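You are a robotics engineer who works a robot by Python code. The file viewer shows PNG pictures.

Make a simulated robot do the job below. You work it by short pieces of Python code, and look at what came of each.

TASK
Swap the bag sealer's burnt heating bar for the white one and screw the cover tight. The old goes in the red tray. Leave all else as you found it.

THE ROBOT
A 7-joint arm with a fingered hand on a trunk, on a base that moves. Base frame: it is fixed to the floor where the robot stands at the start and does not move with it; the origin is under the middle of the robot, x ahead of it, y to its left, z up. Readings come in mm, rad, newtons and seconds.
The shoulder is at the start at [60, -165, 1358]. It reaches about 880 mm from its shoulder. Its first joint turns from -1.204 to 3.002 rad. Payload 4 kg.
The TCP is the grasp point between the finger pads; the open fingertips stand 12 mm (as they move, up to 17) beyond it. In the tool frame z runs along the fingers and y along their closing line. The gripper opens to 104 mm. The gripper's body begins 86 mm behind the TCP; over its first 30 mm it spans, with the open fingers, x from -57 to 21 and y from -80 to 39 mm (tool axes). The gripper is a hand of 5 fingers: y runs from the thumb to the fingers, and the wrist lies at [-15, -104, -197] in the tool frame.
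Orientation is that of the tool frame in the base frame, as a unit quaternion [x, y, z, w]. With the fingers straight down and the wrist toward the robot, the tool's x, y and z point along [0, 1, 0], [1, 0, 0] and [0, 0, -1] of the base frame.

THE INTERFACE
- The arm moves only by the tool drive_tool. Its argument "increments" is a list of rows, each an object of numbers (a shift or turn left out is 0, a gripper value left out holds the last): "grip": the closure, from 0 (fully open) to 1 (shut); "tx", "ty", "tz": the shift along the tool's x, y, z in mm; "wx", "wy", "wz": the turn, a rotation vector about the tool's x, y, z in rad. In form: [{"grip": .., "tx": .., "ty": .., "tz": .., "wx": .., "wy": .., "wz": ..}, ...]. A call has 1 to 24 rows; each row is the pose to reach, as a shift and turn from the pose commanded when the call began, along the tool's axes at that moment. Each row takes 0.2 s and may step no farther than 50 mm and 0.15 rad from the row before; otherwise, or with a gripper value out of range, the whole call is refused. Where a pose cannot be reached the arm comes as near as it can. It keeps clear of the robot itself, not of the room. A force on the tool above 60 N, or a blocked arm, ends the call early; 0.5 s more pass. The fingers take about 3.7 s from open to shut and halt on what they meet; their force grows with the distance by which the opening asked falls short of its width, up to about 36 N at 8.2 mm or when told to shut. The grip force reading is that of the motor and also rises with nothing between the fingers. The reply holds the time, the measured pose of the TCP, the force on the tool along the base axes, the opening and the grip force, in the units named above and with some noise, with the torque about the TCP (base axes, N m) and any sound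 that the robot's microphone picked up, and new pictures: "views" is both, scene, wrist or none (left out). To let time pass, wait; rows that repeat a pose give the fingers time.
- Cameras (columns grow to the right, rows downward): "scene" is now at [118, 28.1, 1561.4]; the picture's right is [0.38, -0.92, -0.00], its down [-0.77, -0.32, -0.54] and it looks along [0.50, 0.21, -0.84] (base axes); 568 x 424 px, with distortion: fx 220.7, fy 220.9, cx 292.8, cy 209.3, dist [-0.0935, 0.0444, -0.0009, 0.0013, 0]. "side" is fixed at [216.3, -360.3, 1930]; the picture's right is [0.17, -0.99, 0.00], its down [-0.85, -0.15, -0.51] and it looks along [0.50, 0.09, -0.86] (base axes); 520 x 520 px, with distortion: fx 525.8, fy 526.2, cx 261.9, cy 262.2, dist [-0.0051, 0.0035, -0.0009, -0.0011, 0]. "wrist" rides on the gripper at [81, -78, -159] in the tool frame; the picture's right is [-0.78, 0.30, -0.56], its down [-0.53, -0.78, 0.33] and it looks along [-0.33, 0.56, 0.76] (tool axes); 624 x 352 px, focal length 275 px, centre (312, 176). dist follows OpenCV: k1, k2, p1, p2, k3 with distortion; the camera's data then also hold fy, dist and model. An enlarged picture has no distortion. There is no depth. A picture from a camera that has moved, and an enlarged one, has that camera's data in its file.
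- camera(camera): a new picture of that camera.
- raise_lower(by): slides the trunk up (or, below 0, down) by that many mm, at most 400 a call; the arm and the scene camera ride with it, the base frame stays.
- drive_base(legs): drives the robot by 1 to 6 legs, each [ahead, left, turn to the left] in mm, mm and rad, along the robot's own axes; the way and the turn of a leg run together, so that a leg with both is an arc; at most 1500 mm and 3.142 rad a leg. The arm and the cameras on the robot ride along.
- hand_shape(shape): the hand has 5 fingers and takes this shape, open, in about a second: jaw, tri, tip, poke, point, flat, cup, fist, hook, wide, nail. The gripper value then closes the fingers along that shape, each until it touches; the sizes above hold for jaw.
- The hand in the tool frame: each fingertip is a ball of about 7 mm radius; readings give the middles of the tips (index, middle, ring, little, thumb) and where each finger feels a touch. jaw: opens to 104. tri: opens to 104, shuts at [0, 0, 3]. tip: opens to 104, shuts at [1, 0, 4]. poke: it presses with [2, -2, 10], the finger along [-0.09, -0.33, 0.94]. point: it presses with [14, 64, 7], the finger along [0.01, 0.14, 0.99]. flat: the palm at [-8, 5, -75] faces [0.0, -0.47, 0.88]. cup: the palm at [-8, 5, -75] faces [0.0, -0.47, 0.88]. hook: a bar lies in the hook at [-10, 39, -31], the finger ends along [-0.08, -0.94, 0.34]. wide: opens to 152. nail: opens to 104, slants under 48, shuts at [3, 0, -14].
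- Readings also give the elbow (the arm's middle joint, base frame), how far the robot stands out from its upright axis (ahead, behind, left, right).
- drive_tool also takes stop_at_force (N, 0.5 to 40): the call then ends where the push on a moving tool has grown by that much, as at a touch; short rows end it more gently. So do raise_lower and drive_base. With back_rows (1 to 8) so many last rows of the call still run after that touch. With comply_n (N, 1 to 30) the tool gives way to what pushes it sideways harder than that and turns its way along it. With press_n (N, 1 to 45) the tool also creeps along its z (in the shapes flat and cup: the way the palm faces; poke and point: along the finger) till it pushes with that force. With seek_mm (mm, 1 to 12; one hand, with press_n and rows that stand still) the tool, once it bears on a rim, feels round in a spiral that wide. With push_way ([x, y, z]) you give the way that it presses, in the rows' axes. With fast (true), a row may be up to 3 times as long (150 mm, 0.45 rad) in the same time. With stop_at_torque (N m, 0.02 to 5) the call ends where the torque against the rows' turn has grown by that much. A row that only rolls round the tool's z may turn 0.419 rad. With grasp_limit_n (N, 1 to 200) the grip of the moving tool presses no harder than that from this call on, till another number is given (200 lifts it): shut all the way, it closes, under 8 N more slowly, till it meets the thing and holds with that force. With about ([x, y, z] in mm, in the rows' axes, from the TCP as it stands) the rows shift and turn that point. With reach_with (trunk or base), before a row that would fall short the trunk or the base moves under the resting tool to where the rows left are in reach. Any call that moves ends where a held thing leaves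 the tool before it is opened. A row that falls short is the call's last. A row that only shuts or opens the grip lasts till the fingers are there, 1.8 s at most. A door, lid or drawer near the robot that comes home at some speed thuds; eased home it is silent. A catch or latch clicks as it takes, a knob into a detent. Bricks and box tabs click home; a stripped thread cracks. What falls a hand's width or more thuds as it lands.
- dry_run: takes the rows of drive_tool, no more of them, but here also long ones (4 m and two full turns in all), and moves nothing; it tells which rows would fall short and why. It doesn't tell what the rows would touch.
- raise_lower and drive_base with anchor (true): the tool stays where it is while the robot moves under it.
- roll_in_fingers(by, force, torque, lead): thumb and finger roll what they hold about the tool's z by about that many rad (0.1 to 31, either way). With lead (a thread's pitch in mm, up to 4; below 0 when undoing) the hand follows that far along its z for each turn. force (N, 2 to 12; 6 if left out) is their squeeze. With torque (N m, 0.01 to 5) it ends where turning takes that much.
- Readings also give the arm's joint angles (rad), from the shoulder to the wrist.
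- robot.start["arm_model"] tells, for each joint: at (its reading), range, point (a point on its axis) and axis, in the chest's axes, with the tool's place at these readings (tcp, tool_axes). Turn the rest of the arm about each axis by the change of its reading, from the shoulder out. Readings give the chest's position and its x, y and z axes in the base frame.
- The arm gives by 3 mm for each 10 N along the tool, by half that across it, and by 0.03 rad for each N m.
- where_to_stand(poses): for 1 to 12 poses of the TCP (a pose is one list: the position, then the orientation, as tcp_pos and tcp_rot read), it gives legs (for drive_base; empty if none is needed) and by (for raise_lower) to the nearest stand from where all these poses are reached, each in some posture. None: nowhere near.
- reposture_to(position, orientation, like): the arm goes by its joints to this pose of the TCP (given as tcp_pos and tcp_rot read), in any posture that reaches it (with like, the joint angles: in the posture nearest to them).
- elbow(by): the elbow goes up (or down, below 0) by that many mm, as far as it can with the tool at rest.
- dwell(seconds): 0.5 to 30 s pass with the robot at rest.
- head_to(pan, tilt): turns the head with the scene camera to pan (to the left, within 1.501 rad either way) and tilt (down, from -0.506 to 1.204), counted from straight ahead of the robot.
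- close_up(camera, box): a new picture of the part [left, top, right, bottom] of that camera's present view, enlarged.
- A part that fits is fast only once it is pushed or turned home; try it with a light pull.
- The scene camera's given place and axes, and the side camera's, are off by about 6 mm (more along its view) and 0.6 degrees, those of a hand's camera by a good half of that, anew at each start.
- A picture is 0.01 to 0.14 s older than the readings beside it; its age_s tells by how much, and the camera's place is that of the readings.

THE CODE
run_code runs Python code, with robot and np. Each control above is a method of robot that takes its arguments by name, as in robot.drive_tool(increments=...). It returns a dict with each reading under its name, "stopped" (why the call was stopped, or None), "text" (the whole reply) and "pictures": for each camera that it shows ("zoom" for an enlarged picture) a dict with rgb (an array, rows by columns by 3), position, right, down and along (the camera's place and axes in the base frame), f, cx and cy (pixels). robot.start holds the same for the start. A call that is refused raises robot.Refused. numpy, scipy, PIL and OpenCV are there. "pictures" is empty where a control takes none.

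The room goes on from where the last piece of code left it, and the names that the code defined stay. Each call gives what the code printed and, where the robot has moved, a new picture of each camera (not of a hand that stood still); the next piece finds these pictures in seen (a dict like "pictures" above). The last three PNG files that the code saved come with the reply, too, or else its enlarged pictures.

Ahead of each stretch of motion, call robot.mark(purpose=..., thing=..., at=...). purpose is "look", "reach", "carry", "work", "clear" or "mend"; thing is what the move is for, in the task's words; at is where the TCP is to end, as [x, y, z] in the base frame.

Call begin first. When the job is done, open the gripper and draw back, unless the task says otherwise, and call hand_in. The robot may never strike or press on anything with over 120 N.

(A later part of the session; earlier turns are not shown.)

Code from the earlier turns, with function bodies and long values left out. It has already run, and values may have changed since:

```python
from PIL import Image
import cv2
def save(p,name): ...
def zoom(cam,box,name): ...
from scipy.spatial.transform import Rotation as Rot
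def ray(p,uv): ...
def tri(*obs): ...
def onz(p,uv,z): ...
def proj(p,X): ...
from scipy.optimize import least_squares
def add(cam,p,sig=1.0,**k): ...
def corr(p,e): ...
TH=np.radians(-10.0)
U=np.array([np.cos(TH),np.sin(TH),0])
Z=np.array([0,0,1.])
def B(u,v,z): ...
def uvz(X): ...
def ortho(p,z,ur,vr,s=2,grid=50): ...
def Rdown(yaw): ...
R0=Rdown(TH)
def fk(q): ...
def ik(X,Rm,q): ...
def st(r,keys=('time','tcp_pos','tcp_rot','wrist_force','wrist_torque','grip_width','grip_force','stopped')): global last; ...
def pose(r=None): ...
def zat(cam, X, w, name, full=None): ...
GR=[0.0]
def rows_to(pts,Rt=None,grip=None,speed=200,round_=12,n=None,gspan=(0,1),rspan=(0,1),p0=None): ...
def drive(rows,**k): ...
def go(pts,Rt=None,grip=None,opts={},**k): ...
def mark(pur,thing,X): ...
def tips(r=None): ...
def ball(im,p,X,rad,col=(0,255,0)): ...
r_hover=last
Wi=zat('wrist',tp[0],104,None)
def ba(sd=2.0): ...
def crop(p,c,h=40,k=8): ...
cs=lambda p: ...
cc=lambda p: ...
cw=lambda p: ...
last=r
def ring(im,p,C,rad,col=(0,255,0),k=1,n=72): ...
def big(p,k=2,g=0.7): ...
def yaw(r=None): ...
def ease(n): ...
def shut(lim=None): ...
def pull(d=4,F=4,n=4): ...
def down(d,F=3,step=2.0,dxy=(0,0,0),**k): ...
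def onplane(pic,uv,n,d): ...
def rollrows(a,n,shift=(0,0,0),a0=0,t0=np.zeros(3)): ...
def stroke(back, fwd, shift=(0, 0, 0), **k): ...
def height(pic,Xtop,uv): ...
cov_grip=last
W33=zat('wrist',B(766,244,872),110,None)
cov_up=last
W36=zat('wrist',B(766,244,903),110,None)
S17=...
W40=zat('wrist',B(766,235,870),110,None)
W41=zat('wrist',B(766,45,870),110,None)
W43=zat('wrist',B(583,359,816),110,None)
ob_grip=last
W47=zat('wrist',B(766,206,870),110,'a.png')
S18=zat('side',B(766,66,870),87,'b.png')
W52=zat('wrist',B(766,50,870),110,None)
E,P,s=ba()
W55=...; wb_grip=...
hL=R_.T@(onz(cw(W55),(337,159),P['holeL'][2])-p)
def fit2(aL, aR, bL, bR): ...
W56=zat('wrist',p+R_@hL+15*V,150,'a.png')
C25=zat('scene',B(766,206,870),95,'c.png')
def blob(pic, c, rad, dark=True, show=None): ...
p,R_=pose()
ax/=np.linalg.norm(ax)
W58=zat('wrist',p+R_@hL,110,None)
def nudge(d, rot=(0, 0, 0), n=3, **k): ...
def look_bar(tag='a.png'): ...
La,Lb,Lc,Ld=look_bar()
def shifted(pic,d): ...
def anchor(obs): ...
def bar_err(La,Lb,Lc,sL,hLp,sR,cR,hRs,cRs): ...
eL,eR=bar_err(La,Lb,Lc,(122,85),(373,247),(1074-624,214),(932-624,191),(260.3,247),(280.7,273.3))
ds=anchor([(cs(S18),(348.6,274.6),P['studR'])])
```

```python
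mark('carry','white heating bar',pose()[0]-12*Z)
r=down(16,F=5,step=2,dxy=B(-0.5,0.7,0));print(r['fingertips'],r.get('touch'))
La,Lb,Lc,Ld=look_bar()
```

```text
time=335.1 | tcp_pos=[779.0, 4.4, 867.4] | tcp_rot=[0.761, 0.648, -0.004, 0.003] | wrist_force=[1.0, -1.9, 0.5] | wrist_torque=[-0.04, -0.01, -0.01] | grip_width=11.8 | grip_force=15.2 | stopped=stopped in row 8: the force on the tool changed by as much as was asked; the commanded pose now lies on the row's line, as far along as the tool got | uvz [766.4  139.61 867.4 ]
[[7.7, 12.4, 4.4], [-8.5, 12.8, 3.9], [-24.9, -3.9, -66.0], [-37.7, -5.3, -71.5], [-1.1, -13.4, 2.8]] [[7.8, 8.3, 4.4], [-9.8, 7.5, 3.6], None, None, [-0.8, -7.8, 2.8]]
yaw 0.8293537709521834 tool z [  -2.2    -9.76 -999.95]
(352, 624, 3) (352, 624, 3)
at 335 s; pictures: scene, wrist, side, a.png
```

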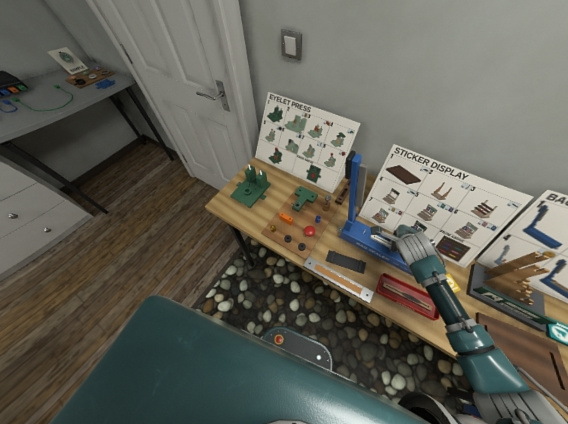

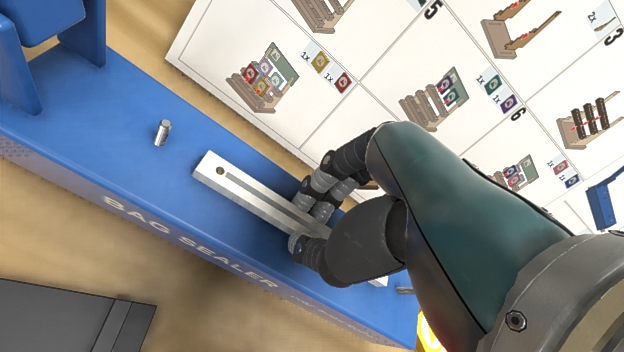

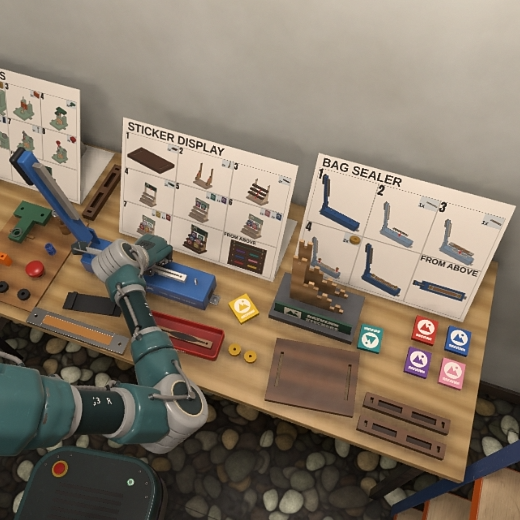

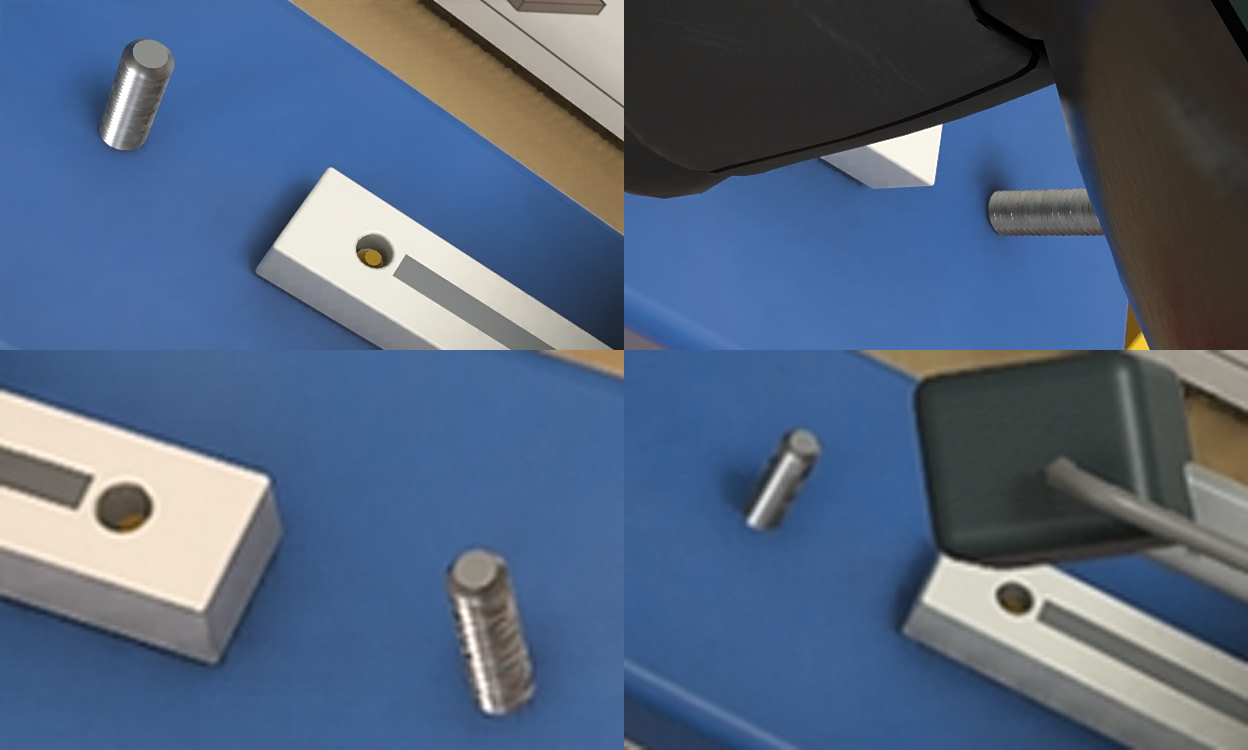

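```python
mark('work','white heating bar',pose()[0]-3*Z)
r=drive([{'tx':-0.5},{'tx':-0.5},{'tx':-0.5},{'tx':-0.5}],press_n=8);print(r['fingertips'],r.get('touch'),r.get('mean force'));print([l for l in r['text'].split('\n')[-4:]])
La,Lb,Lc,Ld=look_bar()
print(blob(Lc,(261,261),7))
```

```text
time=336.0 | tcp_pos=[779.1, 4.0, 867.2] | tcp_rot=[0.761, 0.648, -0.003, 0.003] | wrist_force=[-1.1, -1.1, 8.3] | wrist_torque=[0.03, 0.19, -0.01] | grip_width=11.9 | grip_force=15.1 | stopped=None | uvz [766.57 139.23 867.2 ]
[[7.7, 12.4, 4.4], [-7.9, 12.6, 4.0], [-24.9, -3.9, -66.0], [-37.7, -5.3, -71.5], [-1.1, -13.4, 2.8]] [[7.8, 7.7, 4.2], [-7.8, 7.9, 4.5], None, None, [0.8, -11.0, 6.2]] [-1.15, -0.72, 8.14]
['stands out: [576.0, 240.0, 240.0, 438.0]', 'chest position: [253.7, 184.4, 1358.2]', 'chest axes: [[1.0, 0.0029, -0.0005], [-0.0029, 1.0, 0.0024], [0.0005, -0.0024, 1.0]]', 'head pan, tilt: [0.394, 0.997]']
yaw 0.8296952525816369 tool z [  -0.68   -8.46 -999.96]
(352, 624, 3) (352, 624, 3)
(array([260.46, 259.27]), (12.202739715576172, 14.3663969039917))
at 336 s; pictures: scene, wrist, side, a.png
```

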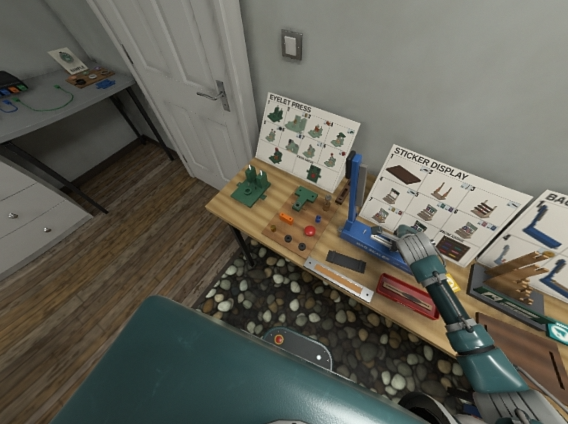

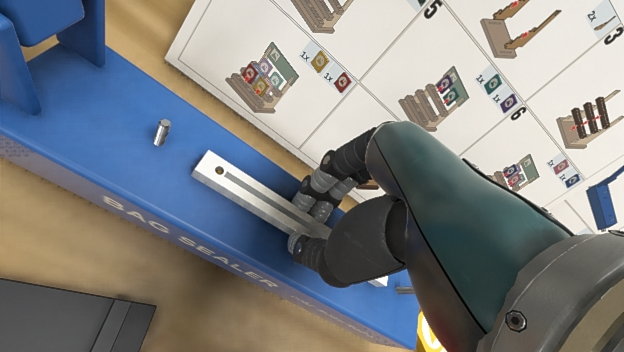

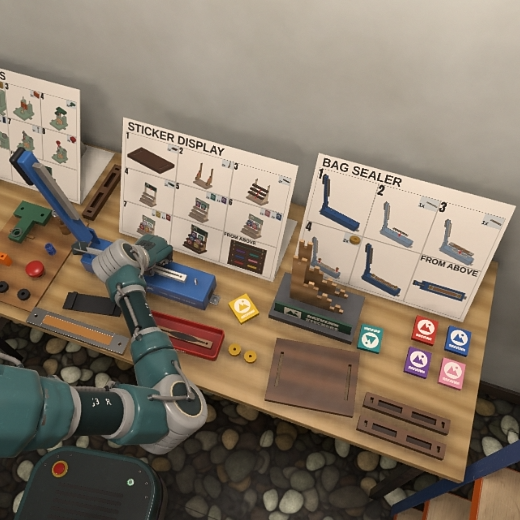

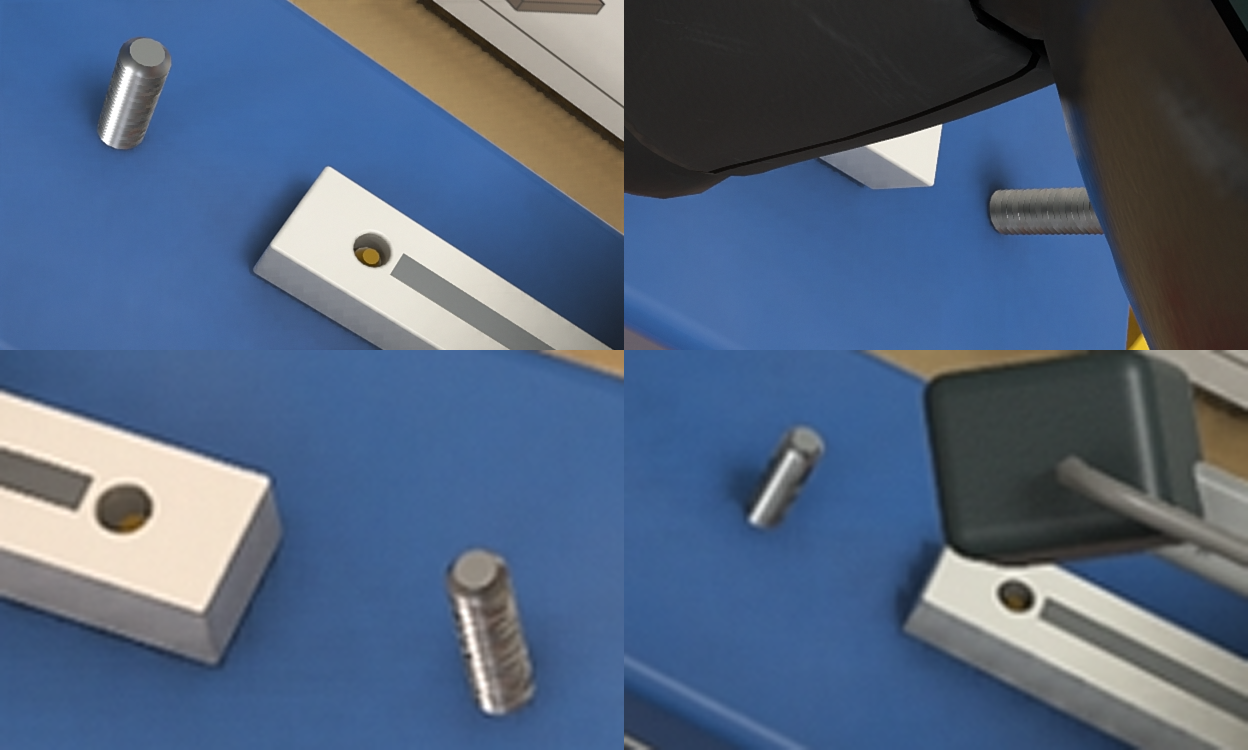

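```python
mark('clear','white heating bar',pose()[0]+2*Z)
r=drive([{'tz':-3.0},{'tz':-3.0,'grip':0.73}]);print(r.get('touch'))
La,Lb,Lc,Ld=look_bar()
print(blob(Lc,(261,262),7))
W59=zat('wrist',B(766,206,870),110,None);Image.fromarray(np.vstack([W47['rgb'],W59['rgb']])).save('b.png')
```

```text
time=337.7 | tcp_pos=[779.2, 2.8, 866.3] | tcp_rot=[0.761, 0.649, -0.003, 0.003] | wrist_force=[0.7, 0.0, 1.1] | wrist_torque=[-0.01, -0.05, 0.0] | grip_width=32.4 | grip_force=15.1 | stopped=None | uvz [766.88 138.06 866.3 ]
[[12.4, 24.2, 12.4], None, None, None, [4.5, -23.2, 11.5]]
yaw 0.9169261741478046 tool z [  -0.67   -8.46 -999.96]
(352, 624, 3) (352, 624, 3)
(array([261.41, 260.38]), (12.336347579956055, 14.38312816619873))
at 338 s; pictures: scene, wrist, side, a.png, b.png
```

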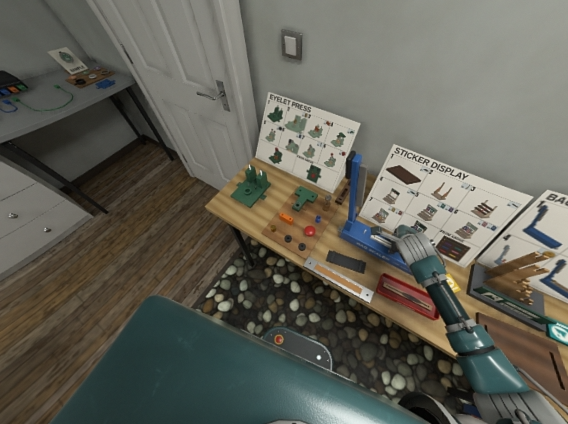

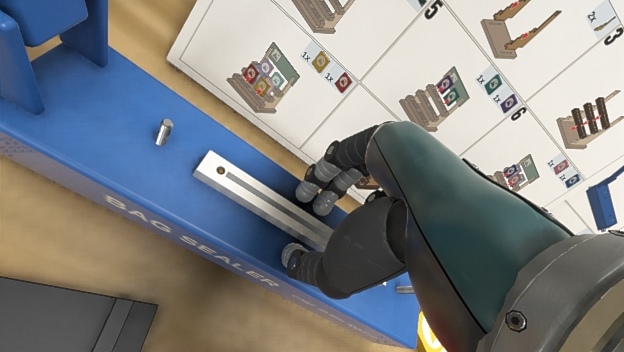

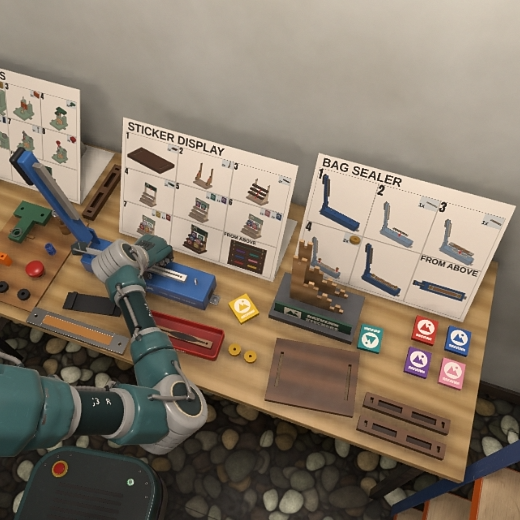

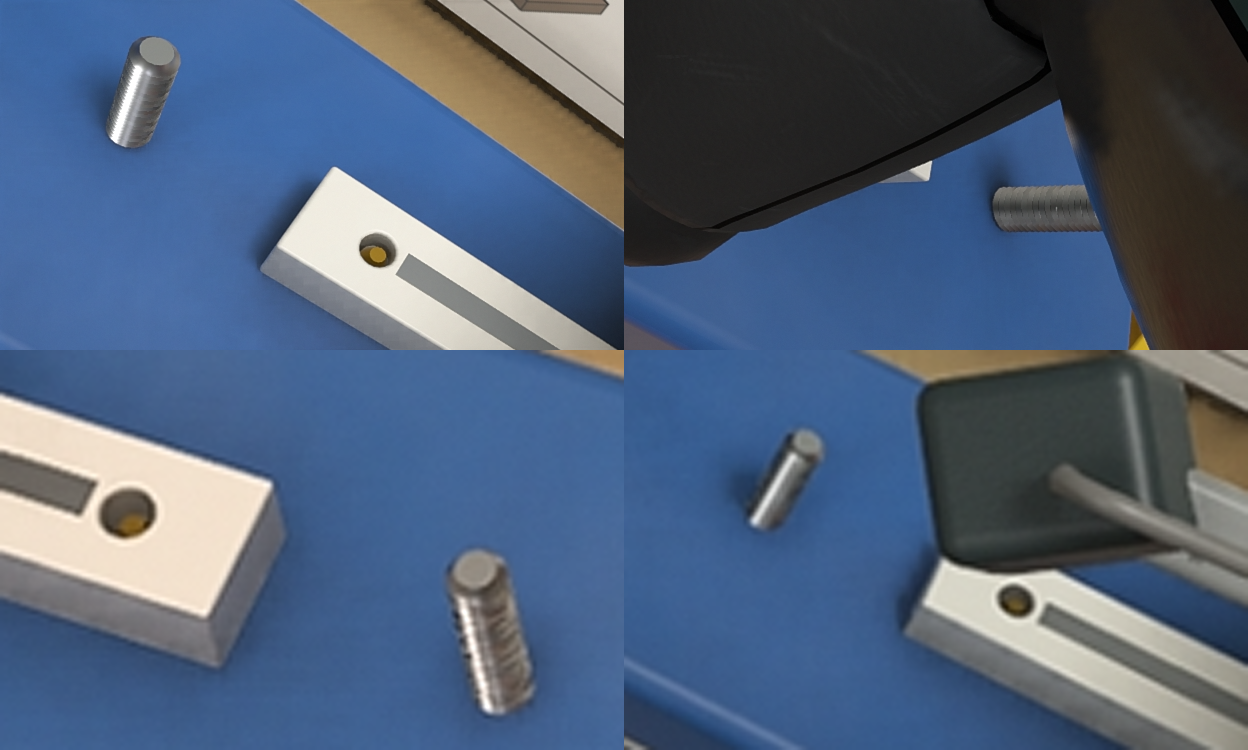

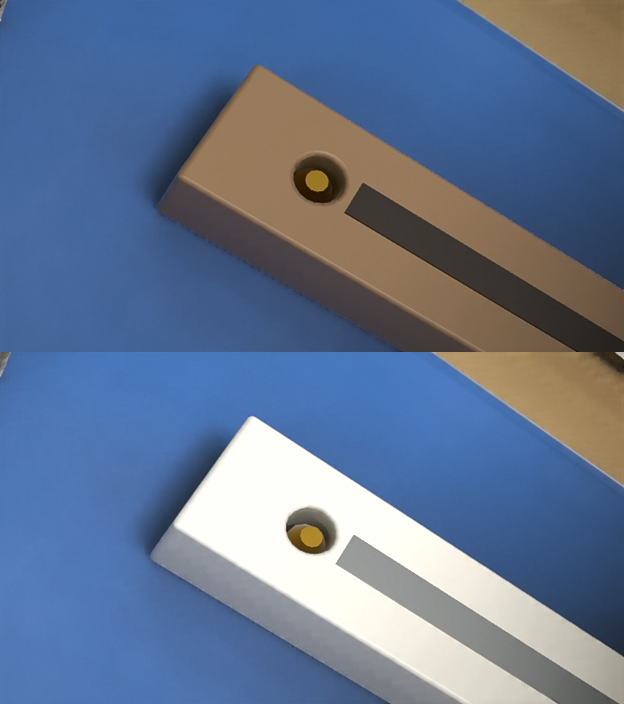

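```python
S24=zat('side',B(766,136,865),110,None)
print(S24['cx'],S24['cy'],S17['cx'],S17['cy'])
for w in (S17,S24):
    c=blob(w,proj(cs(w),P['oholeR']),5.5)[0];print(c,uvz(onz(cs(w),c,869)))
c1=proj(cs(S17),B(766,58,866));c2=proj(cs(S24),B(766,58,866))
Image.fromarray(np.hstack([crop(S17,c1,30,10),crop(S24,c2,30,10)])).save('a.png')
dw=anchor([(cw(La),blob(La,(157,51),14,False)[0],P['studL']),(cw(Lb),(1004-624,208.5),P['studR']-22.6*Z)])
X,e=tri((shifted(cw(Lb),dw),(929-624,180)),(shifted(cs(Lc),anchor([(cs(Lc),(348.6,274.6),P['studR'])])),(281.8,286.7)));print(dw,uvz(X-P['studR']),e)
print('stud height',height(cw(W52),onz(cw(W52),(476,230),881.9),(365,313)),'old bar top',height(cw(W41),onz(cw(W41),(1037-624,200),881.9),(909-624,237)))
```

```text
769.7 227.6 769.7 227.6
[386.89 296.75] [766.26  66.23 869.  ]
[386.15 295.76] [766.65  66.81 869.  ]
[-0.16  0.76  2.68] [ -7.65  26.23 -12.26] [0.16 0.16]
stud height 23.519530862912802 old bar top 23.10814564785187
at 338 s; pictures: a.png
```

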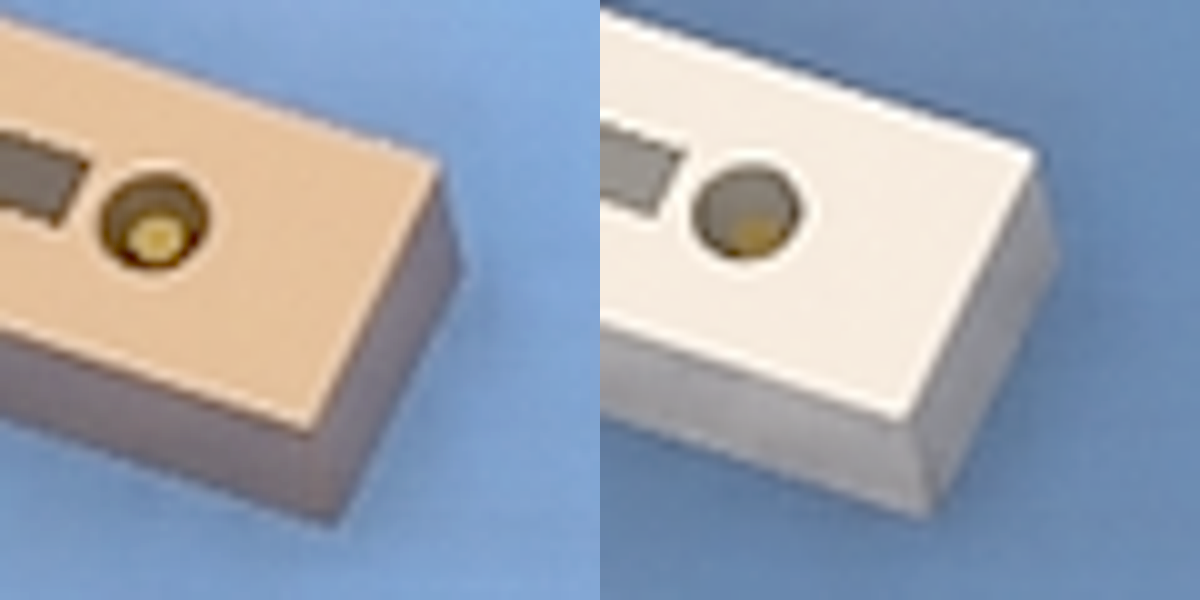

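```python
CP=B(582.7,250.7,0)
mark('reach','cover',CP+814.5*Z)
p=pose()[0]
r=go([p+45*Z,CP+895*Z,CP+834*Z],R0,grip=0.52,gspan=(0.25,0.8),speed=190)
print(np.degrees(yaw()-TH),pose()[1][:,2]*1000,r['fingertips'])
W60=zat('wrist',B(583,359,816),110,None);W61=zat('wrist',B(583,143,816),104,None)
W62=zat('wrist',B(766,225,870),110,None);W63=zat('wrist',B(766,50,870),110,None)
Image.fromarray(np.vstack([np.hstack([W60['rgb'],W61['rgb']]),np.hstack([W62['rgb'],W63['rgb']])])).save('a.png')
```

```text
time=338.3 | tcp_pos=[779.4, 4.2, 870.0] | tcp_rot=[0.761, 0.649, -0.004, 0.004] | wrist_force=[0.0, 0.1, 0.1] | wrist_torque=[-0.05, 0.02, -0.02] | grip_width=24.7 | grip_force=0.1 | stopped=stopped in row 2: the held thing left the tool; the commanded pose is now the measured one | uvz [766.83 139.48 870.  ]
0.9170527604540762 [  -0.9   -11.28 -999.94] [[8.7, 21.4, 4.3], [-8.8, 22.6, 5.0], [-24.7, -7.2, -56.9], [-36.6, -8.0, -63.2], [-1.3, -25.7, 4.1]]
at 338 s; pictures: scene, wrist, side, a.png
```

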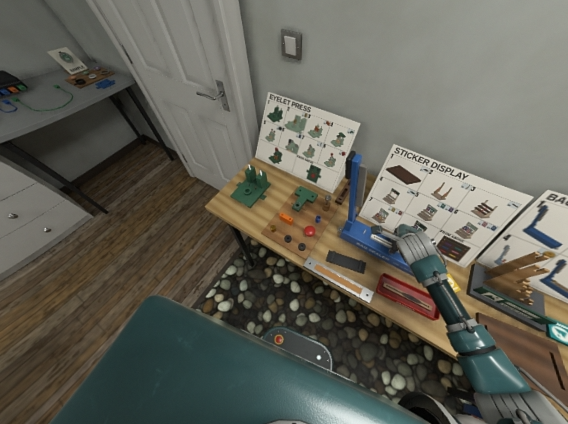

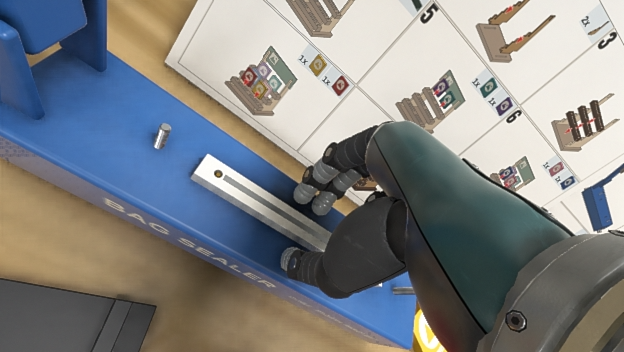

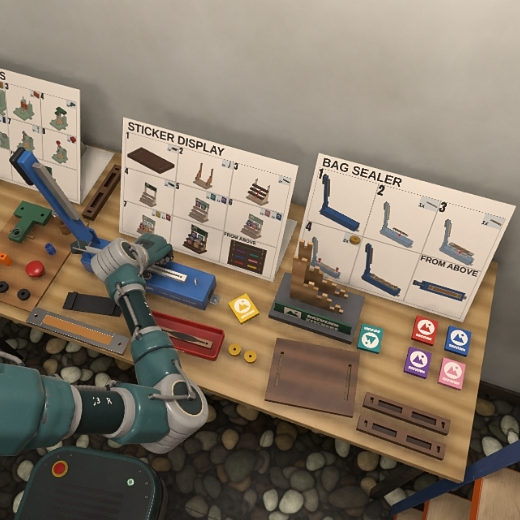

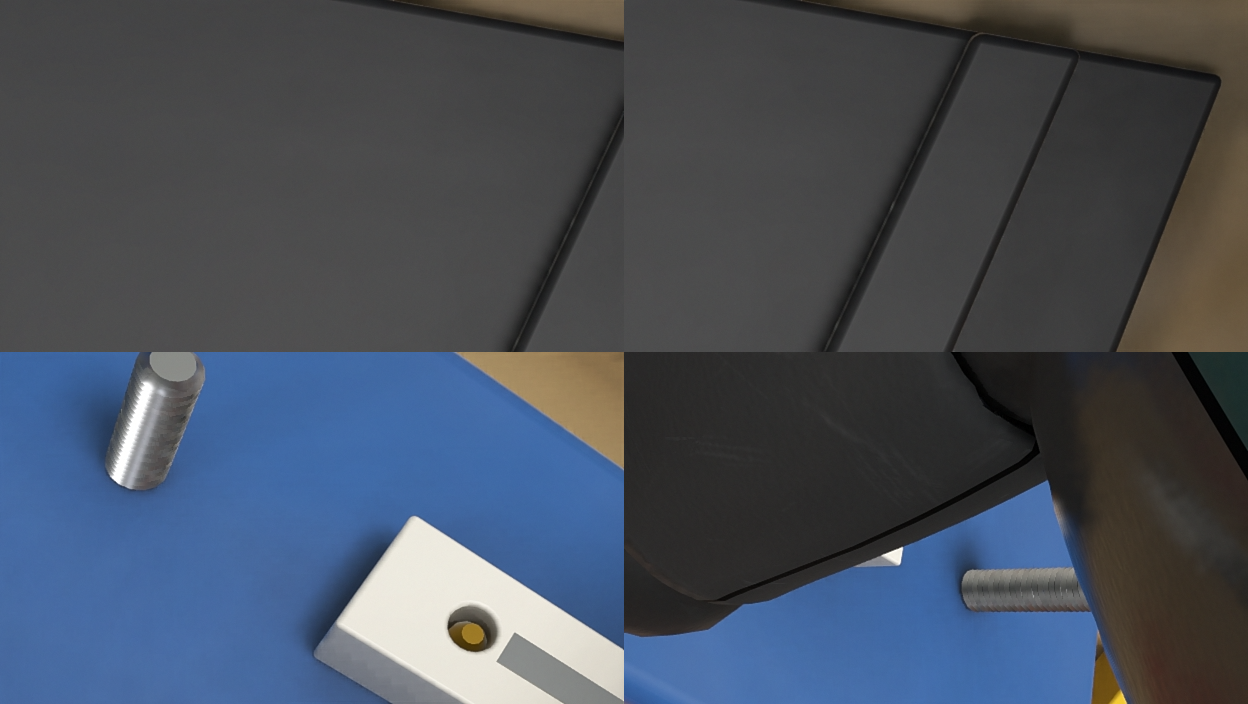

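```python
GR[0]=0.73
p=pose()[0]
r=go([p+42*Z,CP+895*Z,CP+834*Z],R0,grip=0.52,gspan=(0.2,0.8),speed=190)
print(np.degrees(yaw()-TH),pose()[1][:,2]*1000,r['fingertips'])
W60=zat('wrist',B(583,359,816),110,None);W61=zat('wrist',B(583,143,816),104,None)
W62=zat('wrist',B(766,225,870),110,None);W63=zat('wrist',B(766,50,870),110,None)
Image.fromarray(np.vstack([np.hstack([W60['rgb'],W61['rgb']]),np.hstack([W62['rgb'],W63['rgb']])])).save('a.png')
```

```text
time=341.5 | tcp_pos=[615.7, 144.8, 835.7] | tcp_rot=[0.764, 0.645, -0.001, 0.0] | wrist_force=[0.7, -0.6, 0.1] | wrist_torque=[0.02, 0.02, -0.01] | grip_width=48.8 | grip_force=0.1 | stopped=None | uvz [581.2  249.52 835.7 ]
0.34479034014745363 [   -1.53    -1.29 -1000.  ] [[8.3, 33.5, 4.0], [-8.3, 31.7, 3.6], [-24.9, -6.6, -55.2], [-35.9, -8.1, -62.1], [-0.6, -32.7, 2.8]]
at 341 s; pictures: scene, wrist, side, a.png
```

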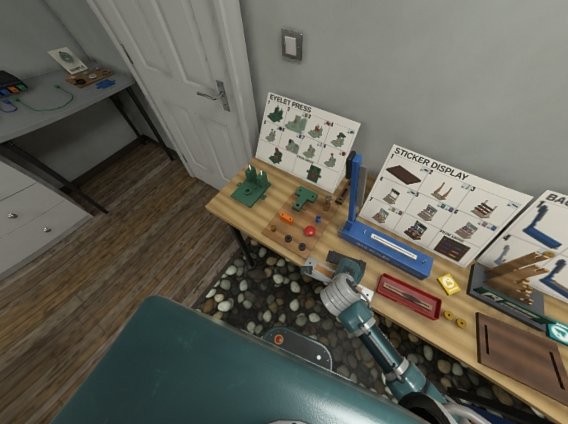

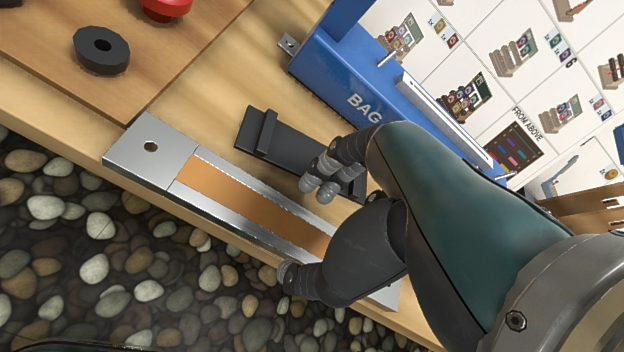

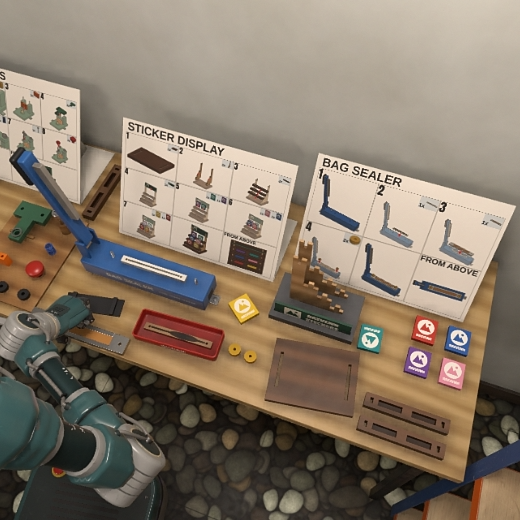

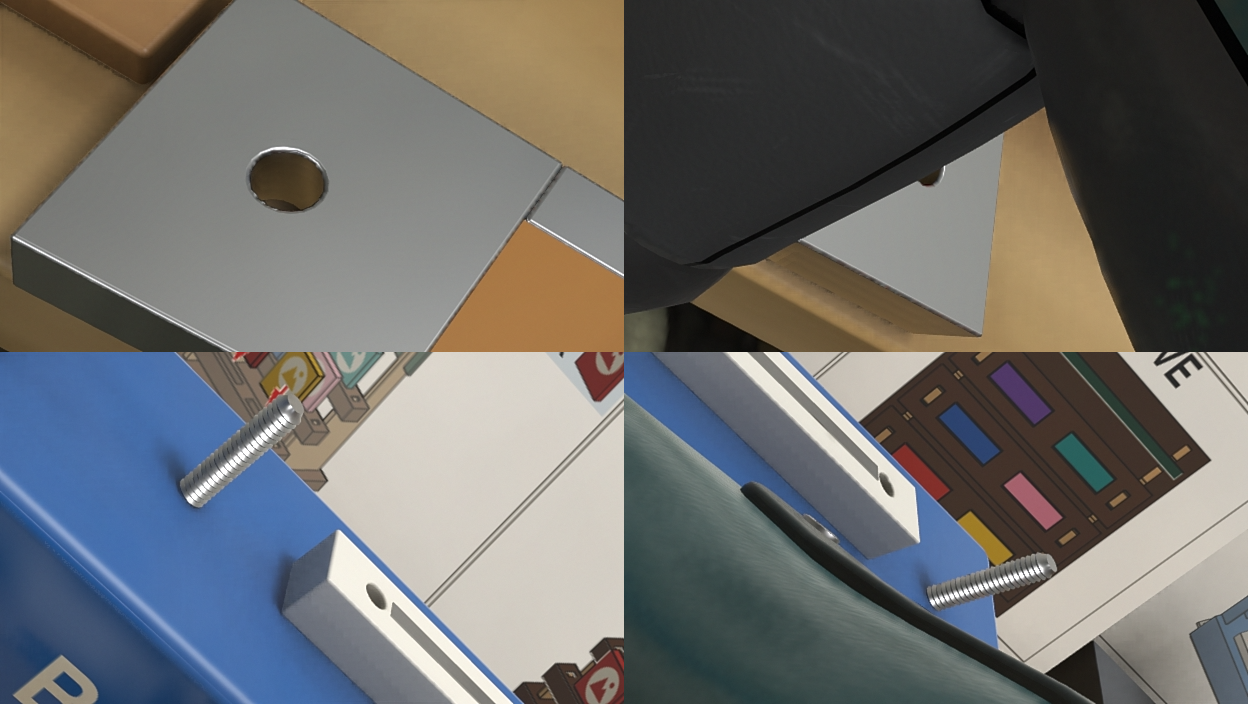

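```python
for nm,w,a_,b_ in (('oldL',W40,(341,80),(422,292.5)),('newL',W62,(295,403-352),(376,596-352)),('oldR',W41,(413,200),(242,118)),('newR',W63,(1052-624,564-352),(886-624,485-352))):
    print(nm,uvz(onplane(cw(w),b_,U,766.7)-onplane(cw(w),a_,U,766.7)))
hole=onz(cw(W60),(288,180),817);print(uvz(hole),uvz(onz(cw(W43),(920-624,528-352),817)))
T=CP+814.7*Z
r=go([T],R0,n=6,opts=dict(stop_at_force=4));print(r.get('touch'))
W64=zat('wrist',B(583,359,816),110,None)
r=drive([{'grip':1.0}],grasp_limit_n=18);print(r['fingertips'],r.get('touch'))
cv_grip2=last
BOXL=[100,100,210,162];BOXR=[352,256,456,315]
W65=robot.close_up(camera='wrist',box=BOXL)['pictures']['zoom'];W66=robot.close_up(camera='wrist',box=BOXR)['pictures']['zoom']
Image.fromarray(np.hstack([W65['rgb'],W66['rgb']])).save('a.png')
```

```text
oldL [ -0.   -38.17 -13.1 ]
newL [ -0.   -37.86 -13.61]
oldR [  0.    38.9  -12.58]
newR [ -0.    39.49 -12.82]
[580.75 360.56 817.  ] [581.65 360.53 817.  ]
time=343.0 | tcp_pos=[619.5, 145.5, 815.3] | tcp_rot=[0.767, 0.641, 0.001, -0.001] | wrist_force=[-0.8, 0.1, -0.1] | wrist_torque=[0.02, -0.01, 0.0] | grip_width=48.8 | grip_force=0.0 | stopped=None | uvz [584.82 250.86 815.3 ]
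None
time=344.6 | tcp_pos=[619.4, 145.3, 815.1] | tcp_rot=[0.767, 0.641, 0.0, -0.002] | wrist_force=[-0.2, 0.2, 0.0] | wrist_torque=[-0.02, 0.02, 0.01] | grip_width=34.5 | grip_force=17.6 | stopped=None | uvz [584.76 250.65 815.1 ]
[[8.8, 23.1, 4.2], [-8.8, 24.3, 4.0], [-25.7, -7.6, -61.4], [-36.3, -7.0, -66.4], [0.2, -26.0, 2.4]] [[9.1, 18.7, 4.2], [-9.2, 19.9, 3.0], None, None, [0.4, -21.1, 3.1]]
at 345 s; pictures: scene, wrist, side, a.png
```

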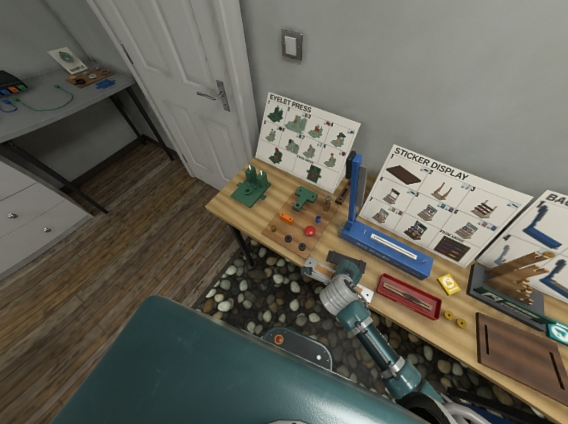

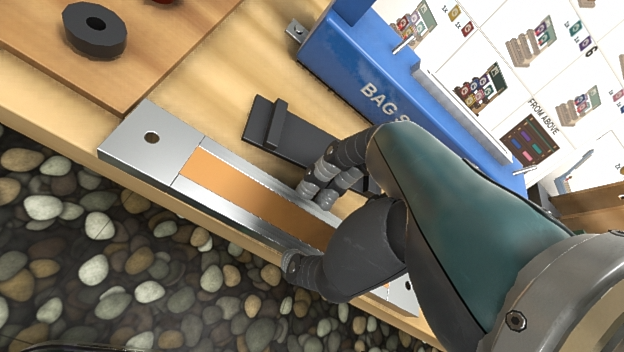

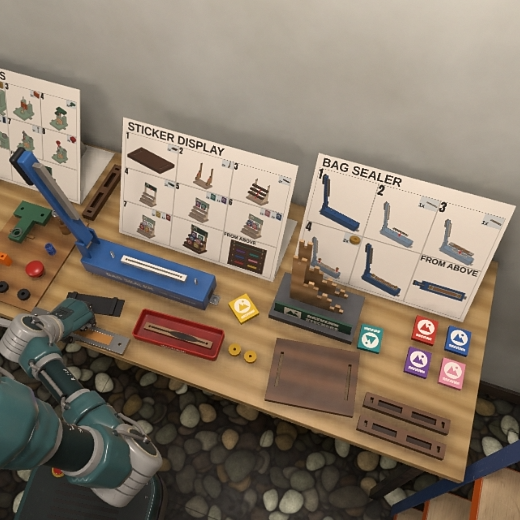

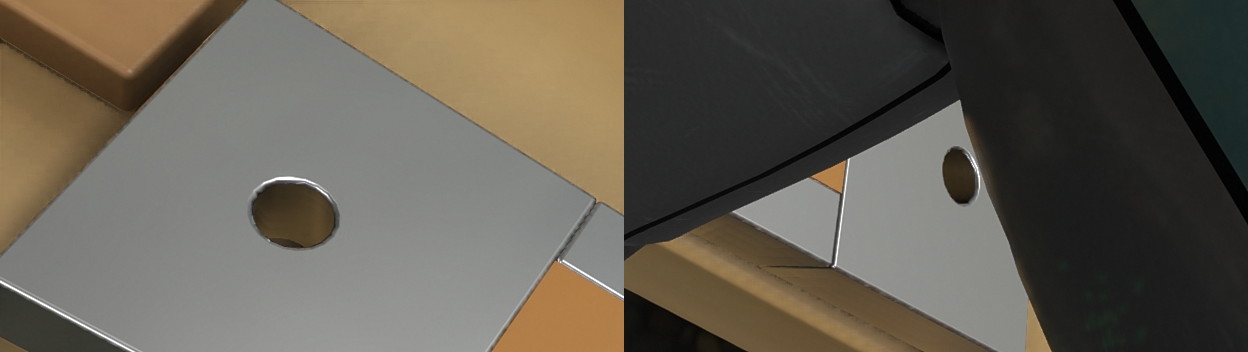

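```python
def cu(cam,box,name=None):
    q=robot.close_up(camera=cam,box=box)['pictures']['zoom']
    if name: save(q,name)
    return q
mark('carry','cover',B(768.5,135,870))
p=pose()[0]
r=go([p+65*Z,B(670,145,900),B(722,135,900)],Rdown(TH-np.radians(0.4)),speed=140)
print(np.degrees(yaw()-TH),pose()[1][:,2]*1000,r['fingertips'])
BOXC1=[150,0,410,147];BOXC2=[400,40,624,166]
A_=dict(L=cu('wrist',BOXL),R=cu('wrist',BOXR),c1=cu('wrist',BOXC1),c2=cu('wrist',BOXC2),sL=zat('wrist',P['studL'],110,None),sR=zat('wrist',P['studR'],104,None))
Image.fromarray(np.vstack([np.hstack([A_[k]['rgb'][:350,:620] for k in ks]) for ks in (('L','R'),('sL','sR'),('c1','c2'))])).save('a.png')
```

```text
time=347.9 | tcp_pos=[732.3, 8.7, 898.5] | tcp_rot=[0.769, 0.639, 0.002, 0.002] | wrist_force=[0.0, 0.3, -1.3] | wrist_torque=[0.0, 0.03, 0.01] | grip_width=34.1 | grip_force=17.6 | stopped=None | uvz [719.66 135.73 898.5 ]
-0.5503588921358439 [   5.63   -0.52 -999.98] [[8.8, 23.1, 4.2], [-8.8, 24.3, 4.0], [-24.9, -4.6, -65.7], [-36.0, -5.3, -71.4], [-0.5, -25.1, 3.0]]
at 348 s; pictures: scene, wrist, side, a.png
```

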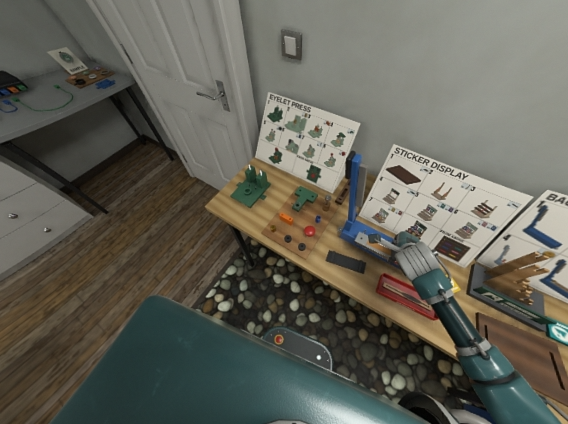

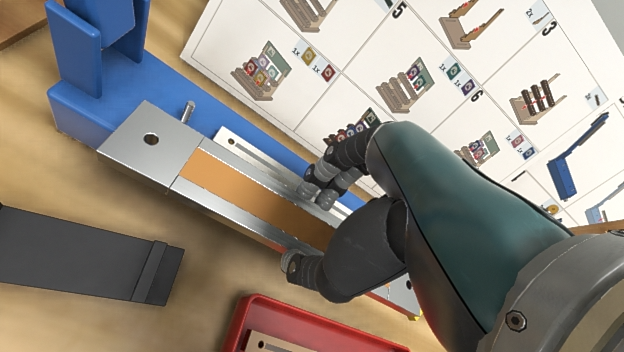

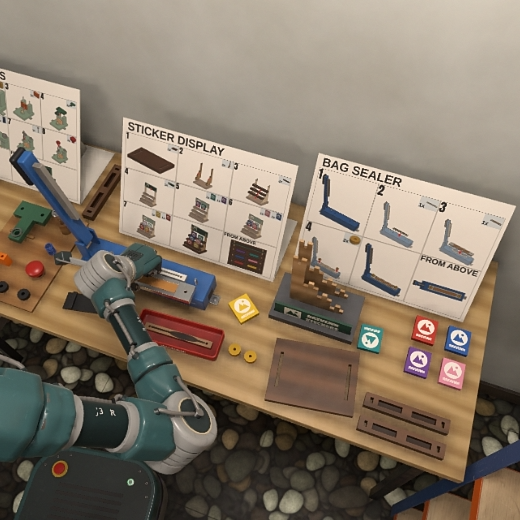

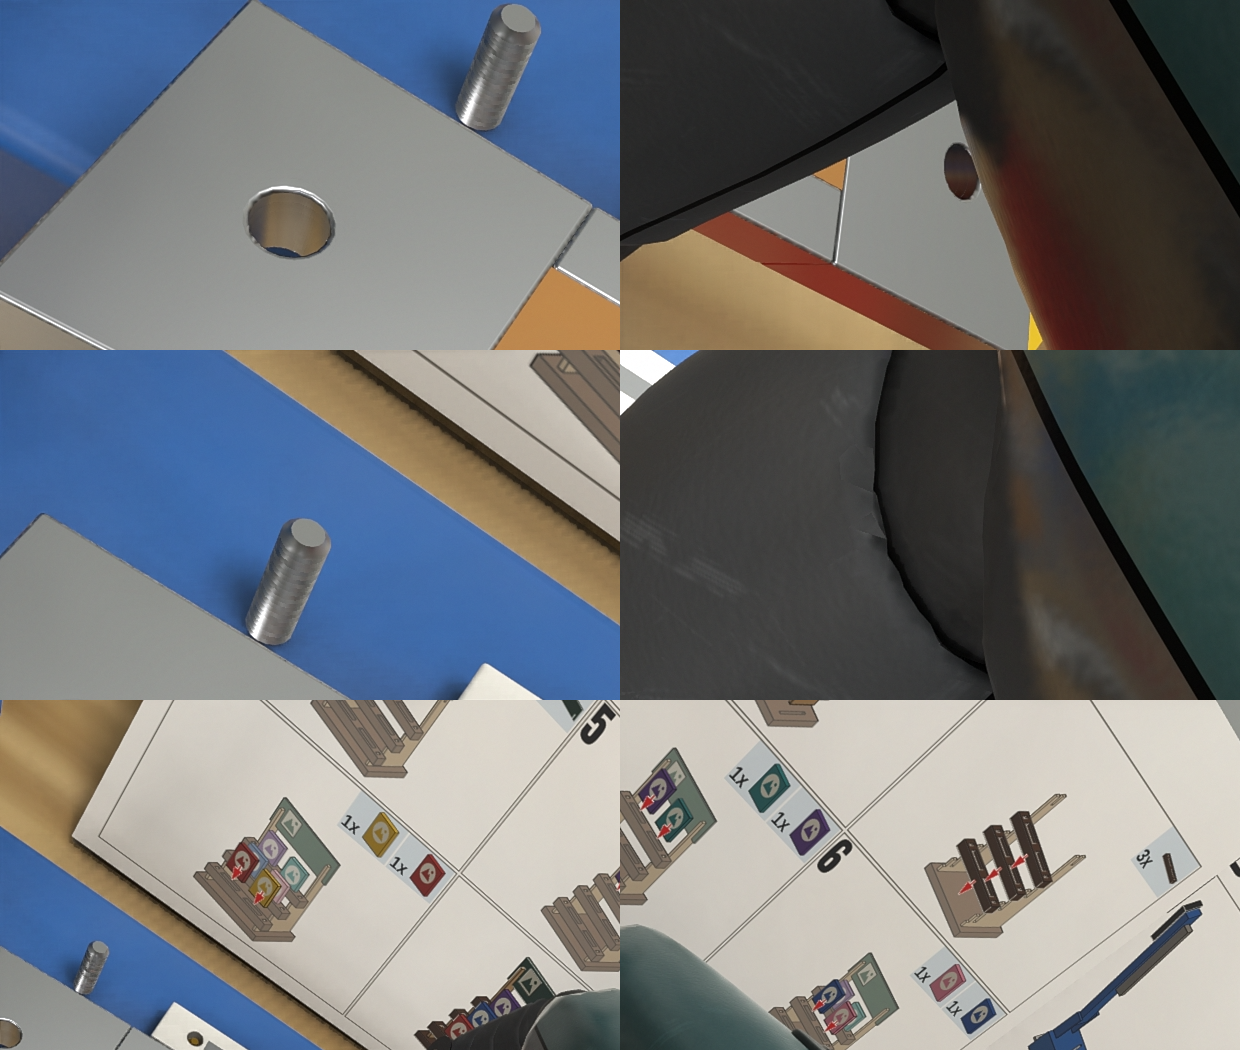

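```python
A_['s']=zat('side',B(766,66,870),87,None);A_['c']=zat('scene',B(766,206,870),95,None)
def show_ends(D,name):
    Image.fromarray(np.hstack([cv2.resize(D['s']['rgb'][190:410,230:420],None,fx=4,fy=4,interpolation=cv2.INTER_CUBIC),cv2.resize(D['c']['rgb'][90:310,150:290],None,fx=4,fy=4,interpolation=cv2.INTER_CUBIC)])).save(name)
show_ends(A_,'a.png')
```

```text
at 348 s; pictures: a.png
```

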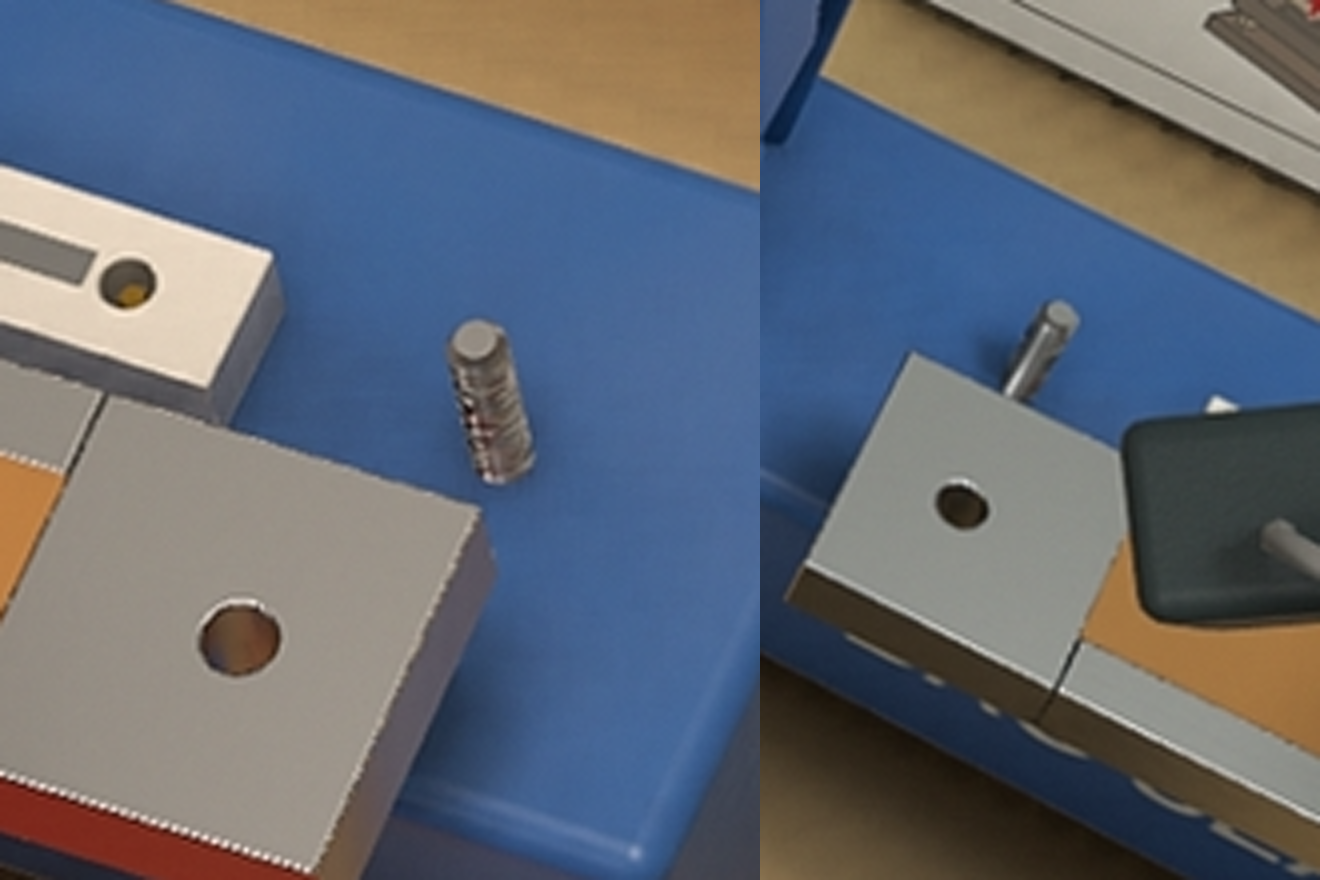

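```python
SL=P['studL'].copy();SR=P['studR'].copy()
SM=(SL+SR)/2;ey=(SL-SR)/np.linalg.norm(SL-SR);ex=np.cross(ey,Z);ex/=np.linalg.norm(ex);ez=np.cross(ex,ey);RS=np.array([ex,ey,ez]).T
HALF=np.linalg.norm(SL-SR)/2
# cover's features from the level state on the table
f0=dict(hL=(W65,(294,213)),cBL=(W65,(254,-8)),sBL=(W65,(596,200)),wBL=(W65,(560,260)),hR=(W66,(337,175)),wFR=(W66,(218,193)),sFR=(W66,(209,266)))
def lev(z): return {k:onz(cw(w),uv,z) for k,(w,uv) in f0.items()}
from scipy.optimize import brentq
zc=brentq(lambda z:np.linalg.norm(lev(z)['hL']-lev(z)['hR'])-2*HALF,800,830);q=lev(zc)
m=(q['hL']+q['hR'])/2;y_=(q['hL']-q['hR'])/(2*HALF);x_=np.cross(y_,Z)
MOD={k:np.array([(v-m)@x_,(v-m)@y_,0]) for k,v in q.items()};print(zc,MOD)
def moved(pic,d,w):
    q=shifted(pic,d);Rm=Rot.from_rotvec(w).as_matrix()
    for k in ('right','down','along'): q[k]=Rm@pic[k]
    return q
def solve_cover(D,feat,fixed,side_hole,scene_hole,ds,dc):
    def f(x):
        Rc=RS@Rot.from_rotvec(x[3:6]).as_matrix();c=SM+RS@x[:3];r=[x[6:9]/1.5,x[9:12]/.002,[x[4]/.02]]
        cam={k:moved(cw(D[k]),x[6:9],x[9:12]) for k in ('L','R','c1','c2')}
        for k,(pk,uv) in feat.items(): r.append((proj(cam[pk],c+Rc@MOD[k])-uv)/1.2)
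        for pk,uv,X,sg in fixed: r.append((proj(cam[pk],X)-uv)/sg)
        if side_hole is not None: r.append((proj(shifted(cs(D['s']),ds),c+Rc@MOD['hR'])-side_hole)/.5)
        if scene_hole is not None: r.append((proj(shifted(cc(D['c']),dc),c+Rc@MOD['hL'])-scene_hole)/.6)
        return np.concatenate(r)
    s=least_squares(f,np.zeros(12),x_scale=[1,1,1,.005,.005,.005]*2,loss='soft_l1');x=s.x
    sd=np.sqrt(np.diag(np.linalg.inv(s.jac.T@s.jac)))
    Rc=Rot.from_rotvec(x[3:6]).as_matrix()
    print('centre',x[:3],sd[:3],'rot deg',np.degrees(x[3:6]),np.degrees(sd[3:6]),'\ncam',x[6:9],x[9:12]*1000,'max res',np.abs(s.fun).max(),'\nholes',x[:3]+Rc@MOD['hL']-[0,HALF,0],x[:3]+Rc@MOD['hR']+[0,HALF,0])
    return x
ds=anchor([(cs(A_['s']),(348.6,274.9),SR)]);dcA=anchor([(cc(A_['c']),(224.6,168.6),SL)])
featA=dict(hL=('L',(290,222)),sBL=('L',(592,207)),wBL=('L',(555,267)),hR=('R',(342,171)),wFR=('R',(223,189)),sFR=('R',(215,262)))
xA=solve_cover(A_,featA,[('L',(518,17),SL,1.)],(289.6,348.9),(200.1,215.6),ds,dcA)
Image.fromarray(np.vstack([np.hstack([crop(a,(292,218),60,3),crop(a,(570,235),50,3.6 and 3)[:1].repeat(360,0)[:,:1],crop(b,(340,173),45,4),crop(b,(216,228),45,4)]) for a,b in ((W65,W66),(A_['L'],A_['R']))])).save('a.png')
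```

```text
816.3857548669951 {'hL': array([ -0.  , 108.12,   0.  ]), 'cBL': array([ 19.24, 124.08,   0.  ]), 'sBL': array([19.68, 86.09,  0.  ]), 'wBL': array([10.88, 85.58,  0.  ]), 'hR': array([   0.  , -108.12,    0.  ]), 'wFR': array([-10.74, -86.17,   0.  ]), 'sFR': array([-19.95, -86.19,   0.  ])}
centre [-47.4    0.94  19.41] [0.62 0.27 1.06] rot deg [-0.77  0.12  0.82] [0.24 0.54 0.16] 
cam [ 0.74 -0.09  0.43] [-0.08  0.28 -0.1 ] max res 2.289373412464215 
holes [-48.95   0.92  17.97] [-45.85   0.96  20.86]
at 348 s; pictures: a.png
```

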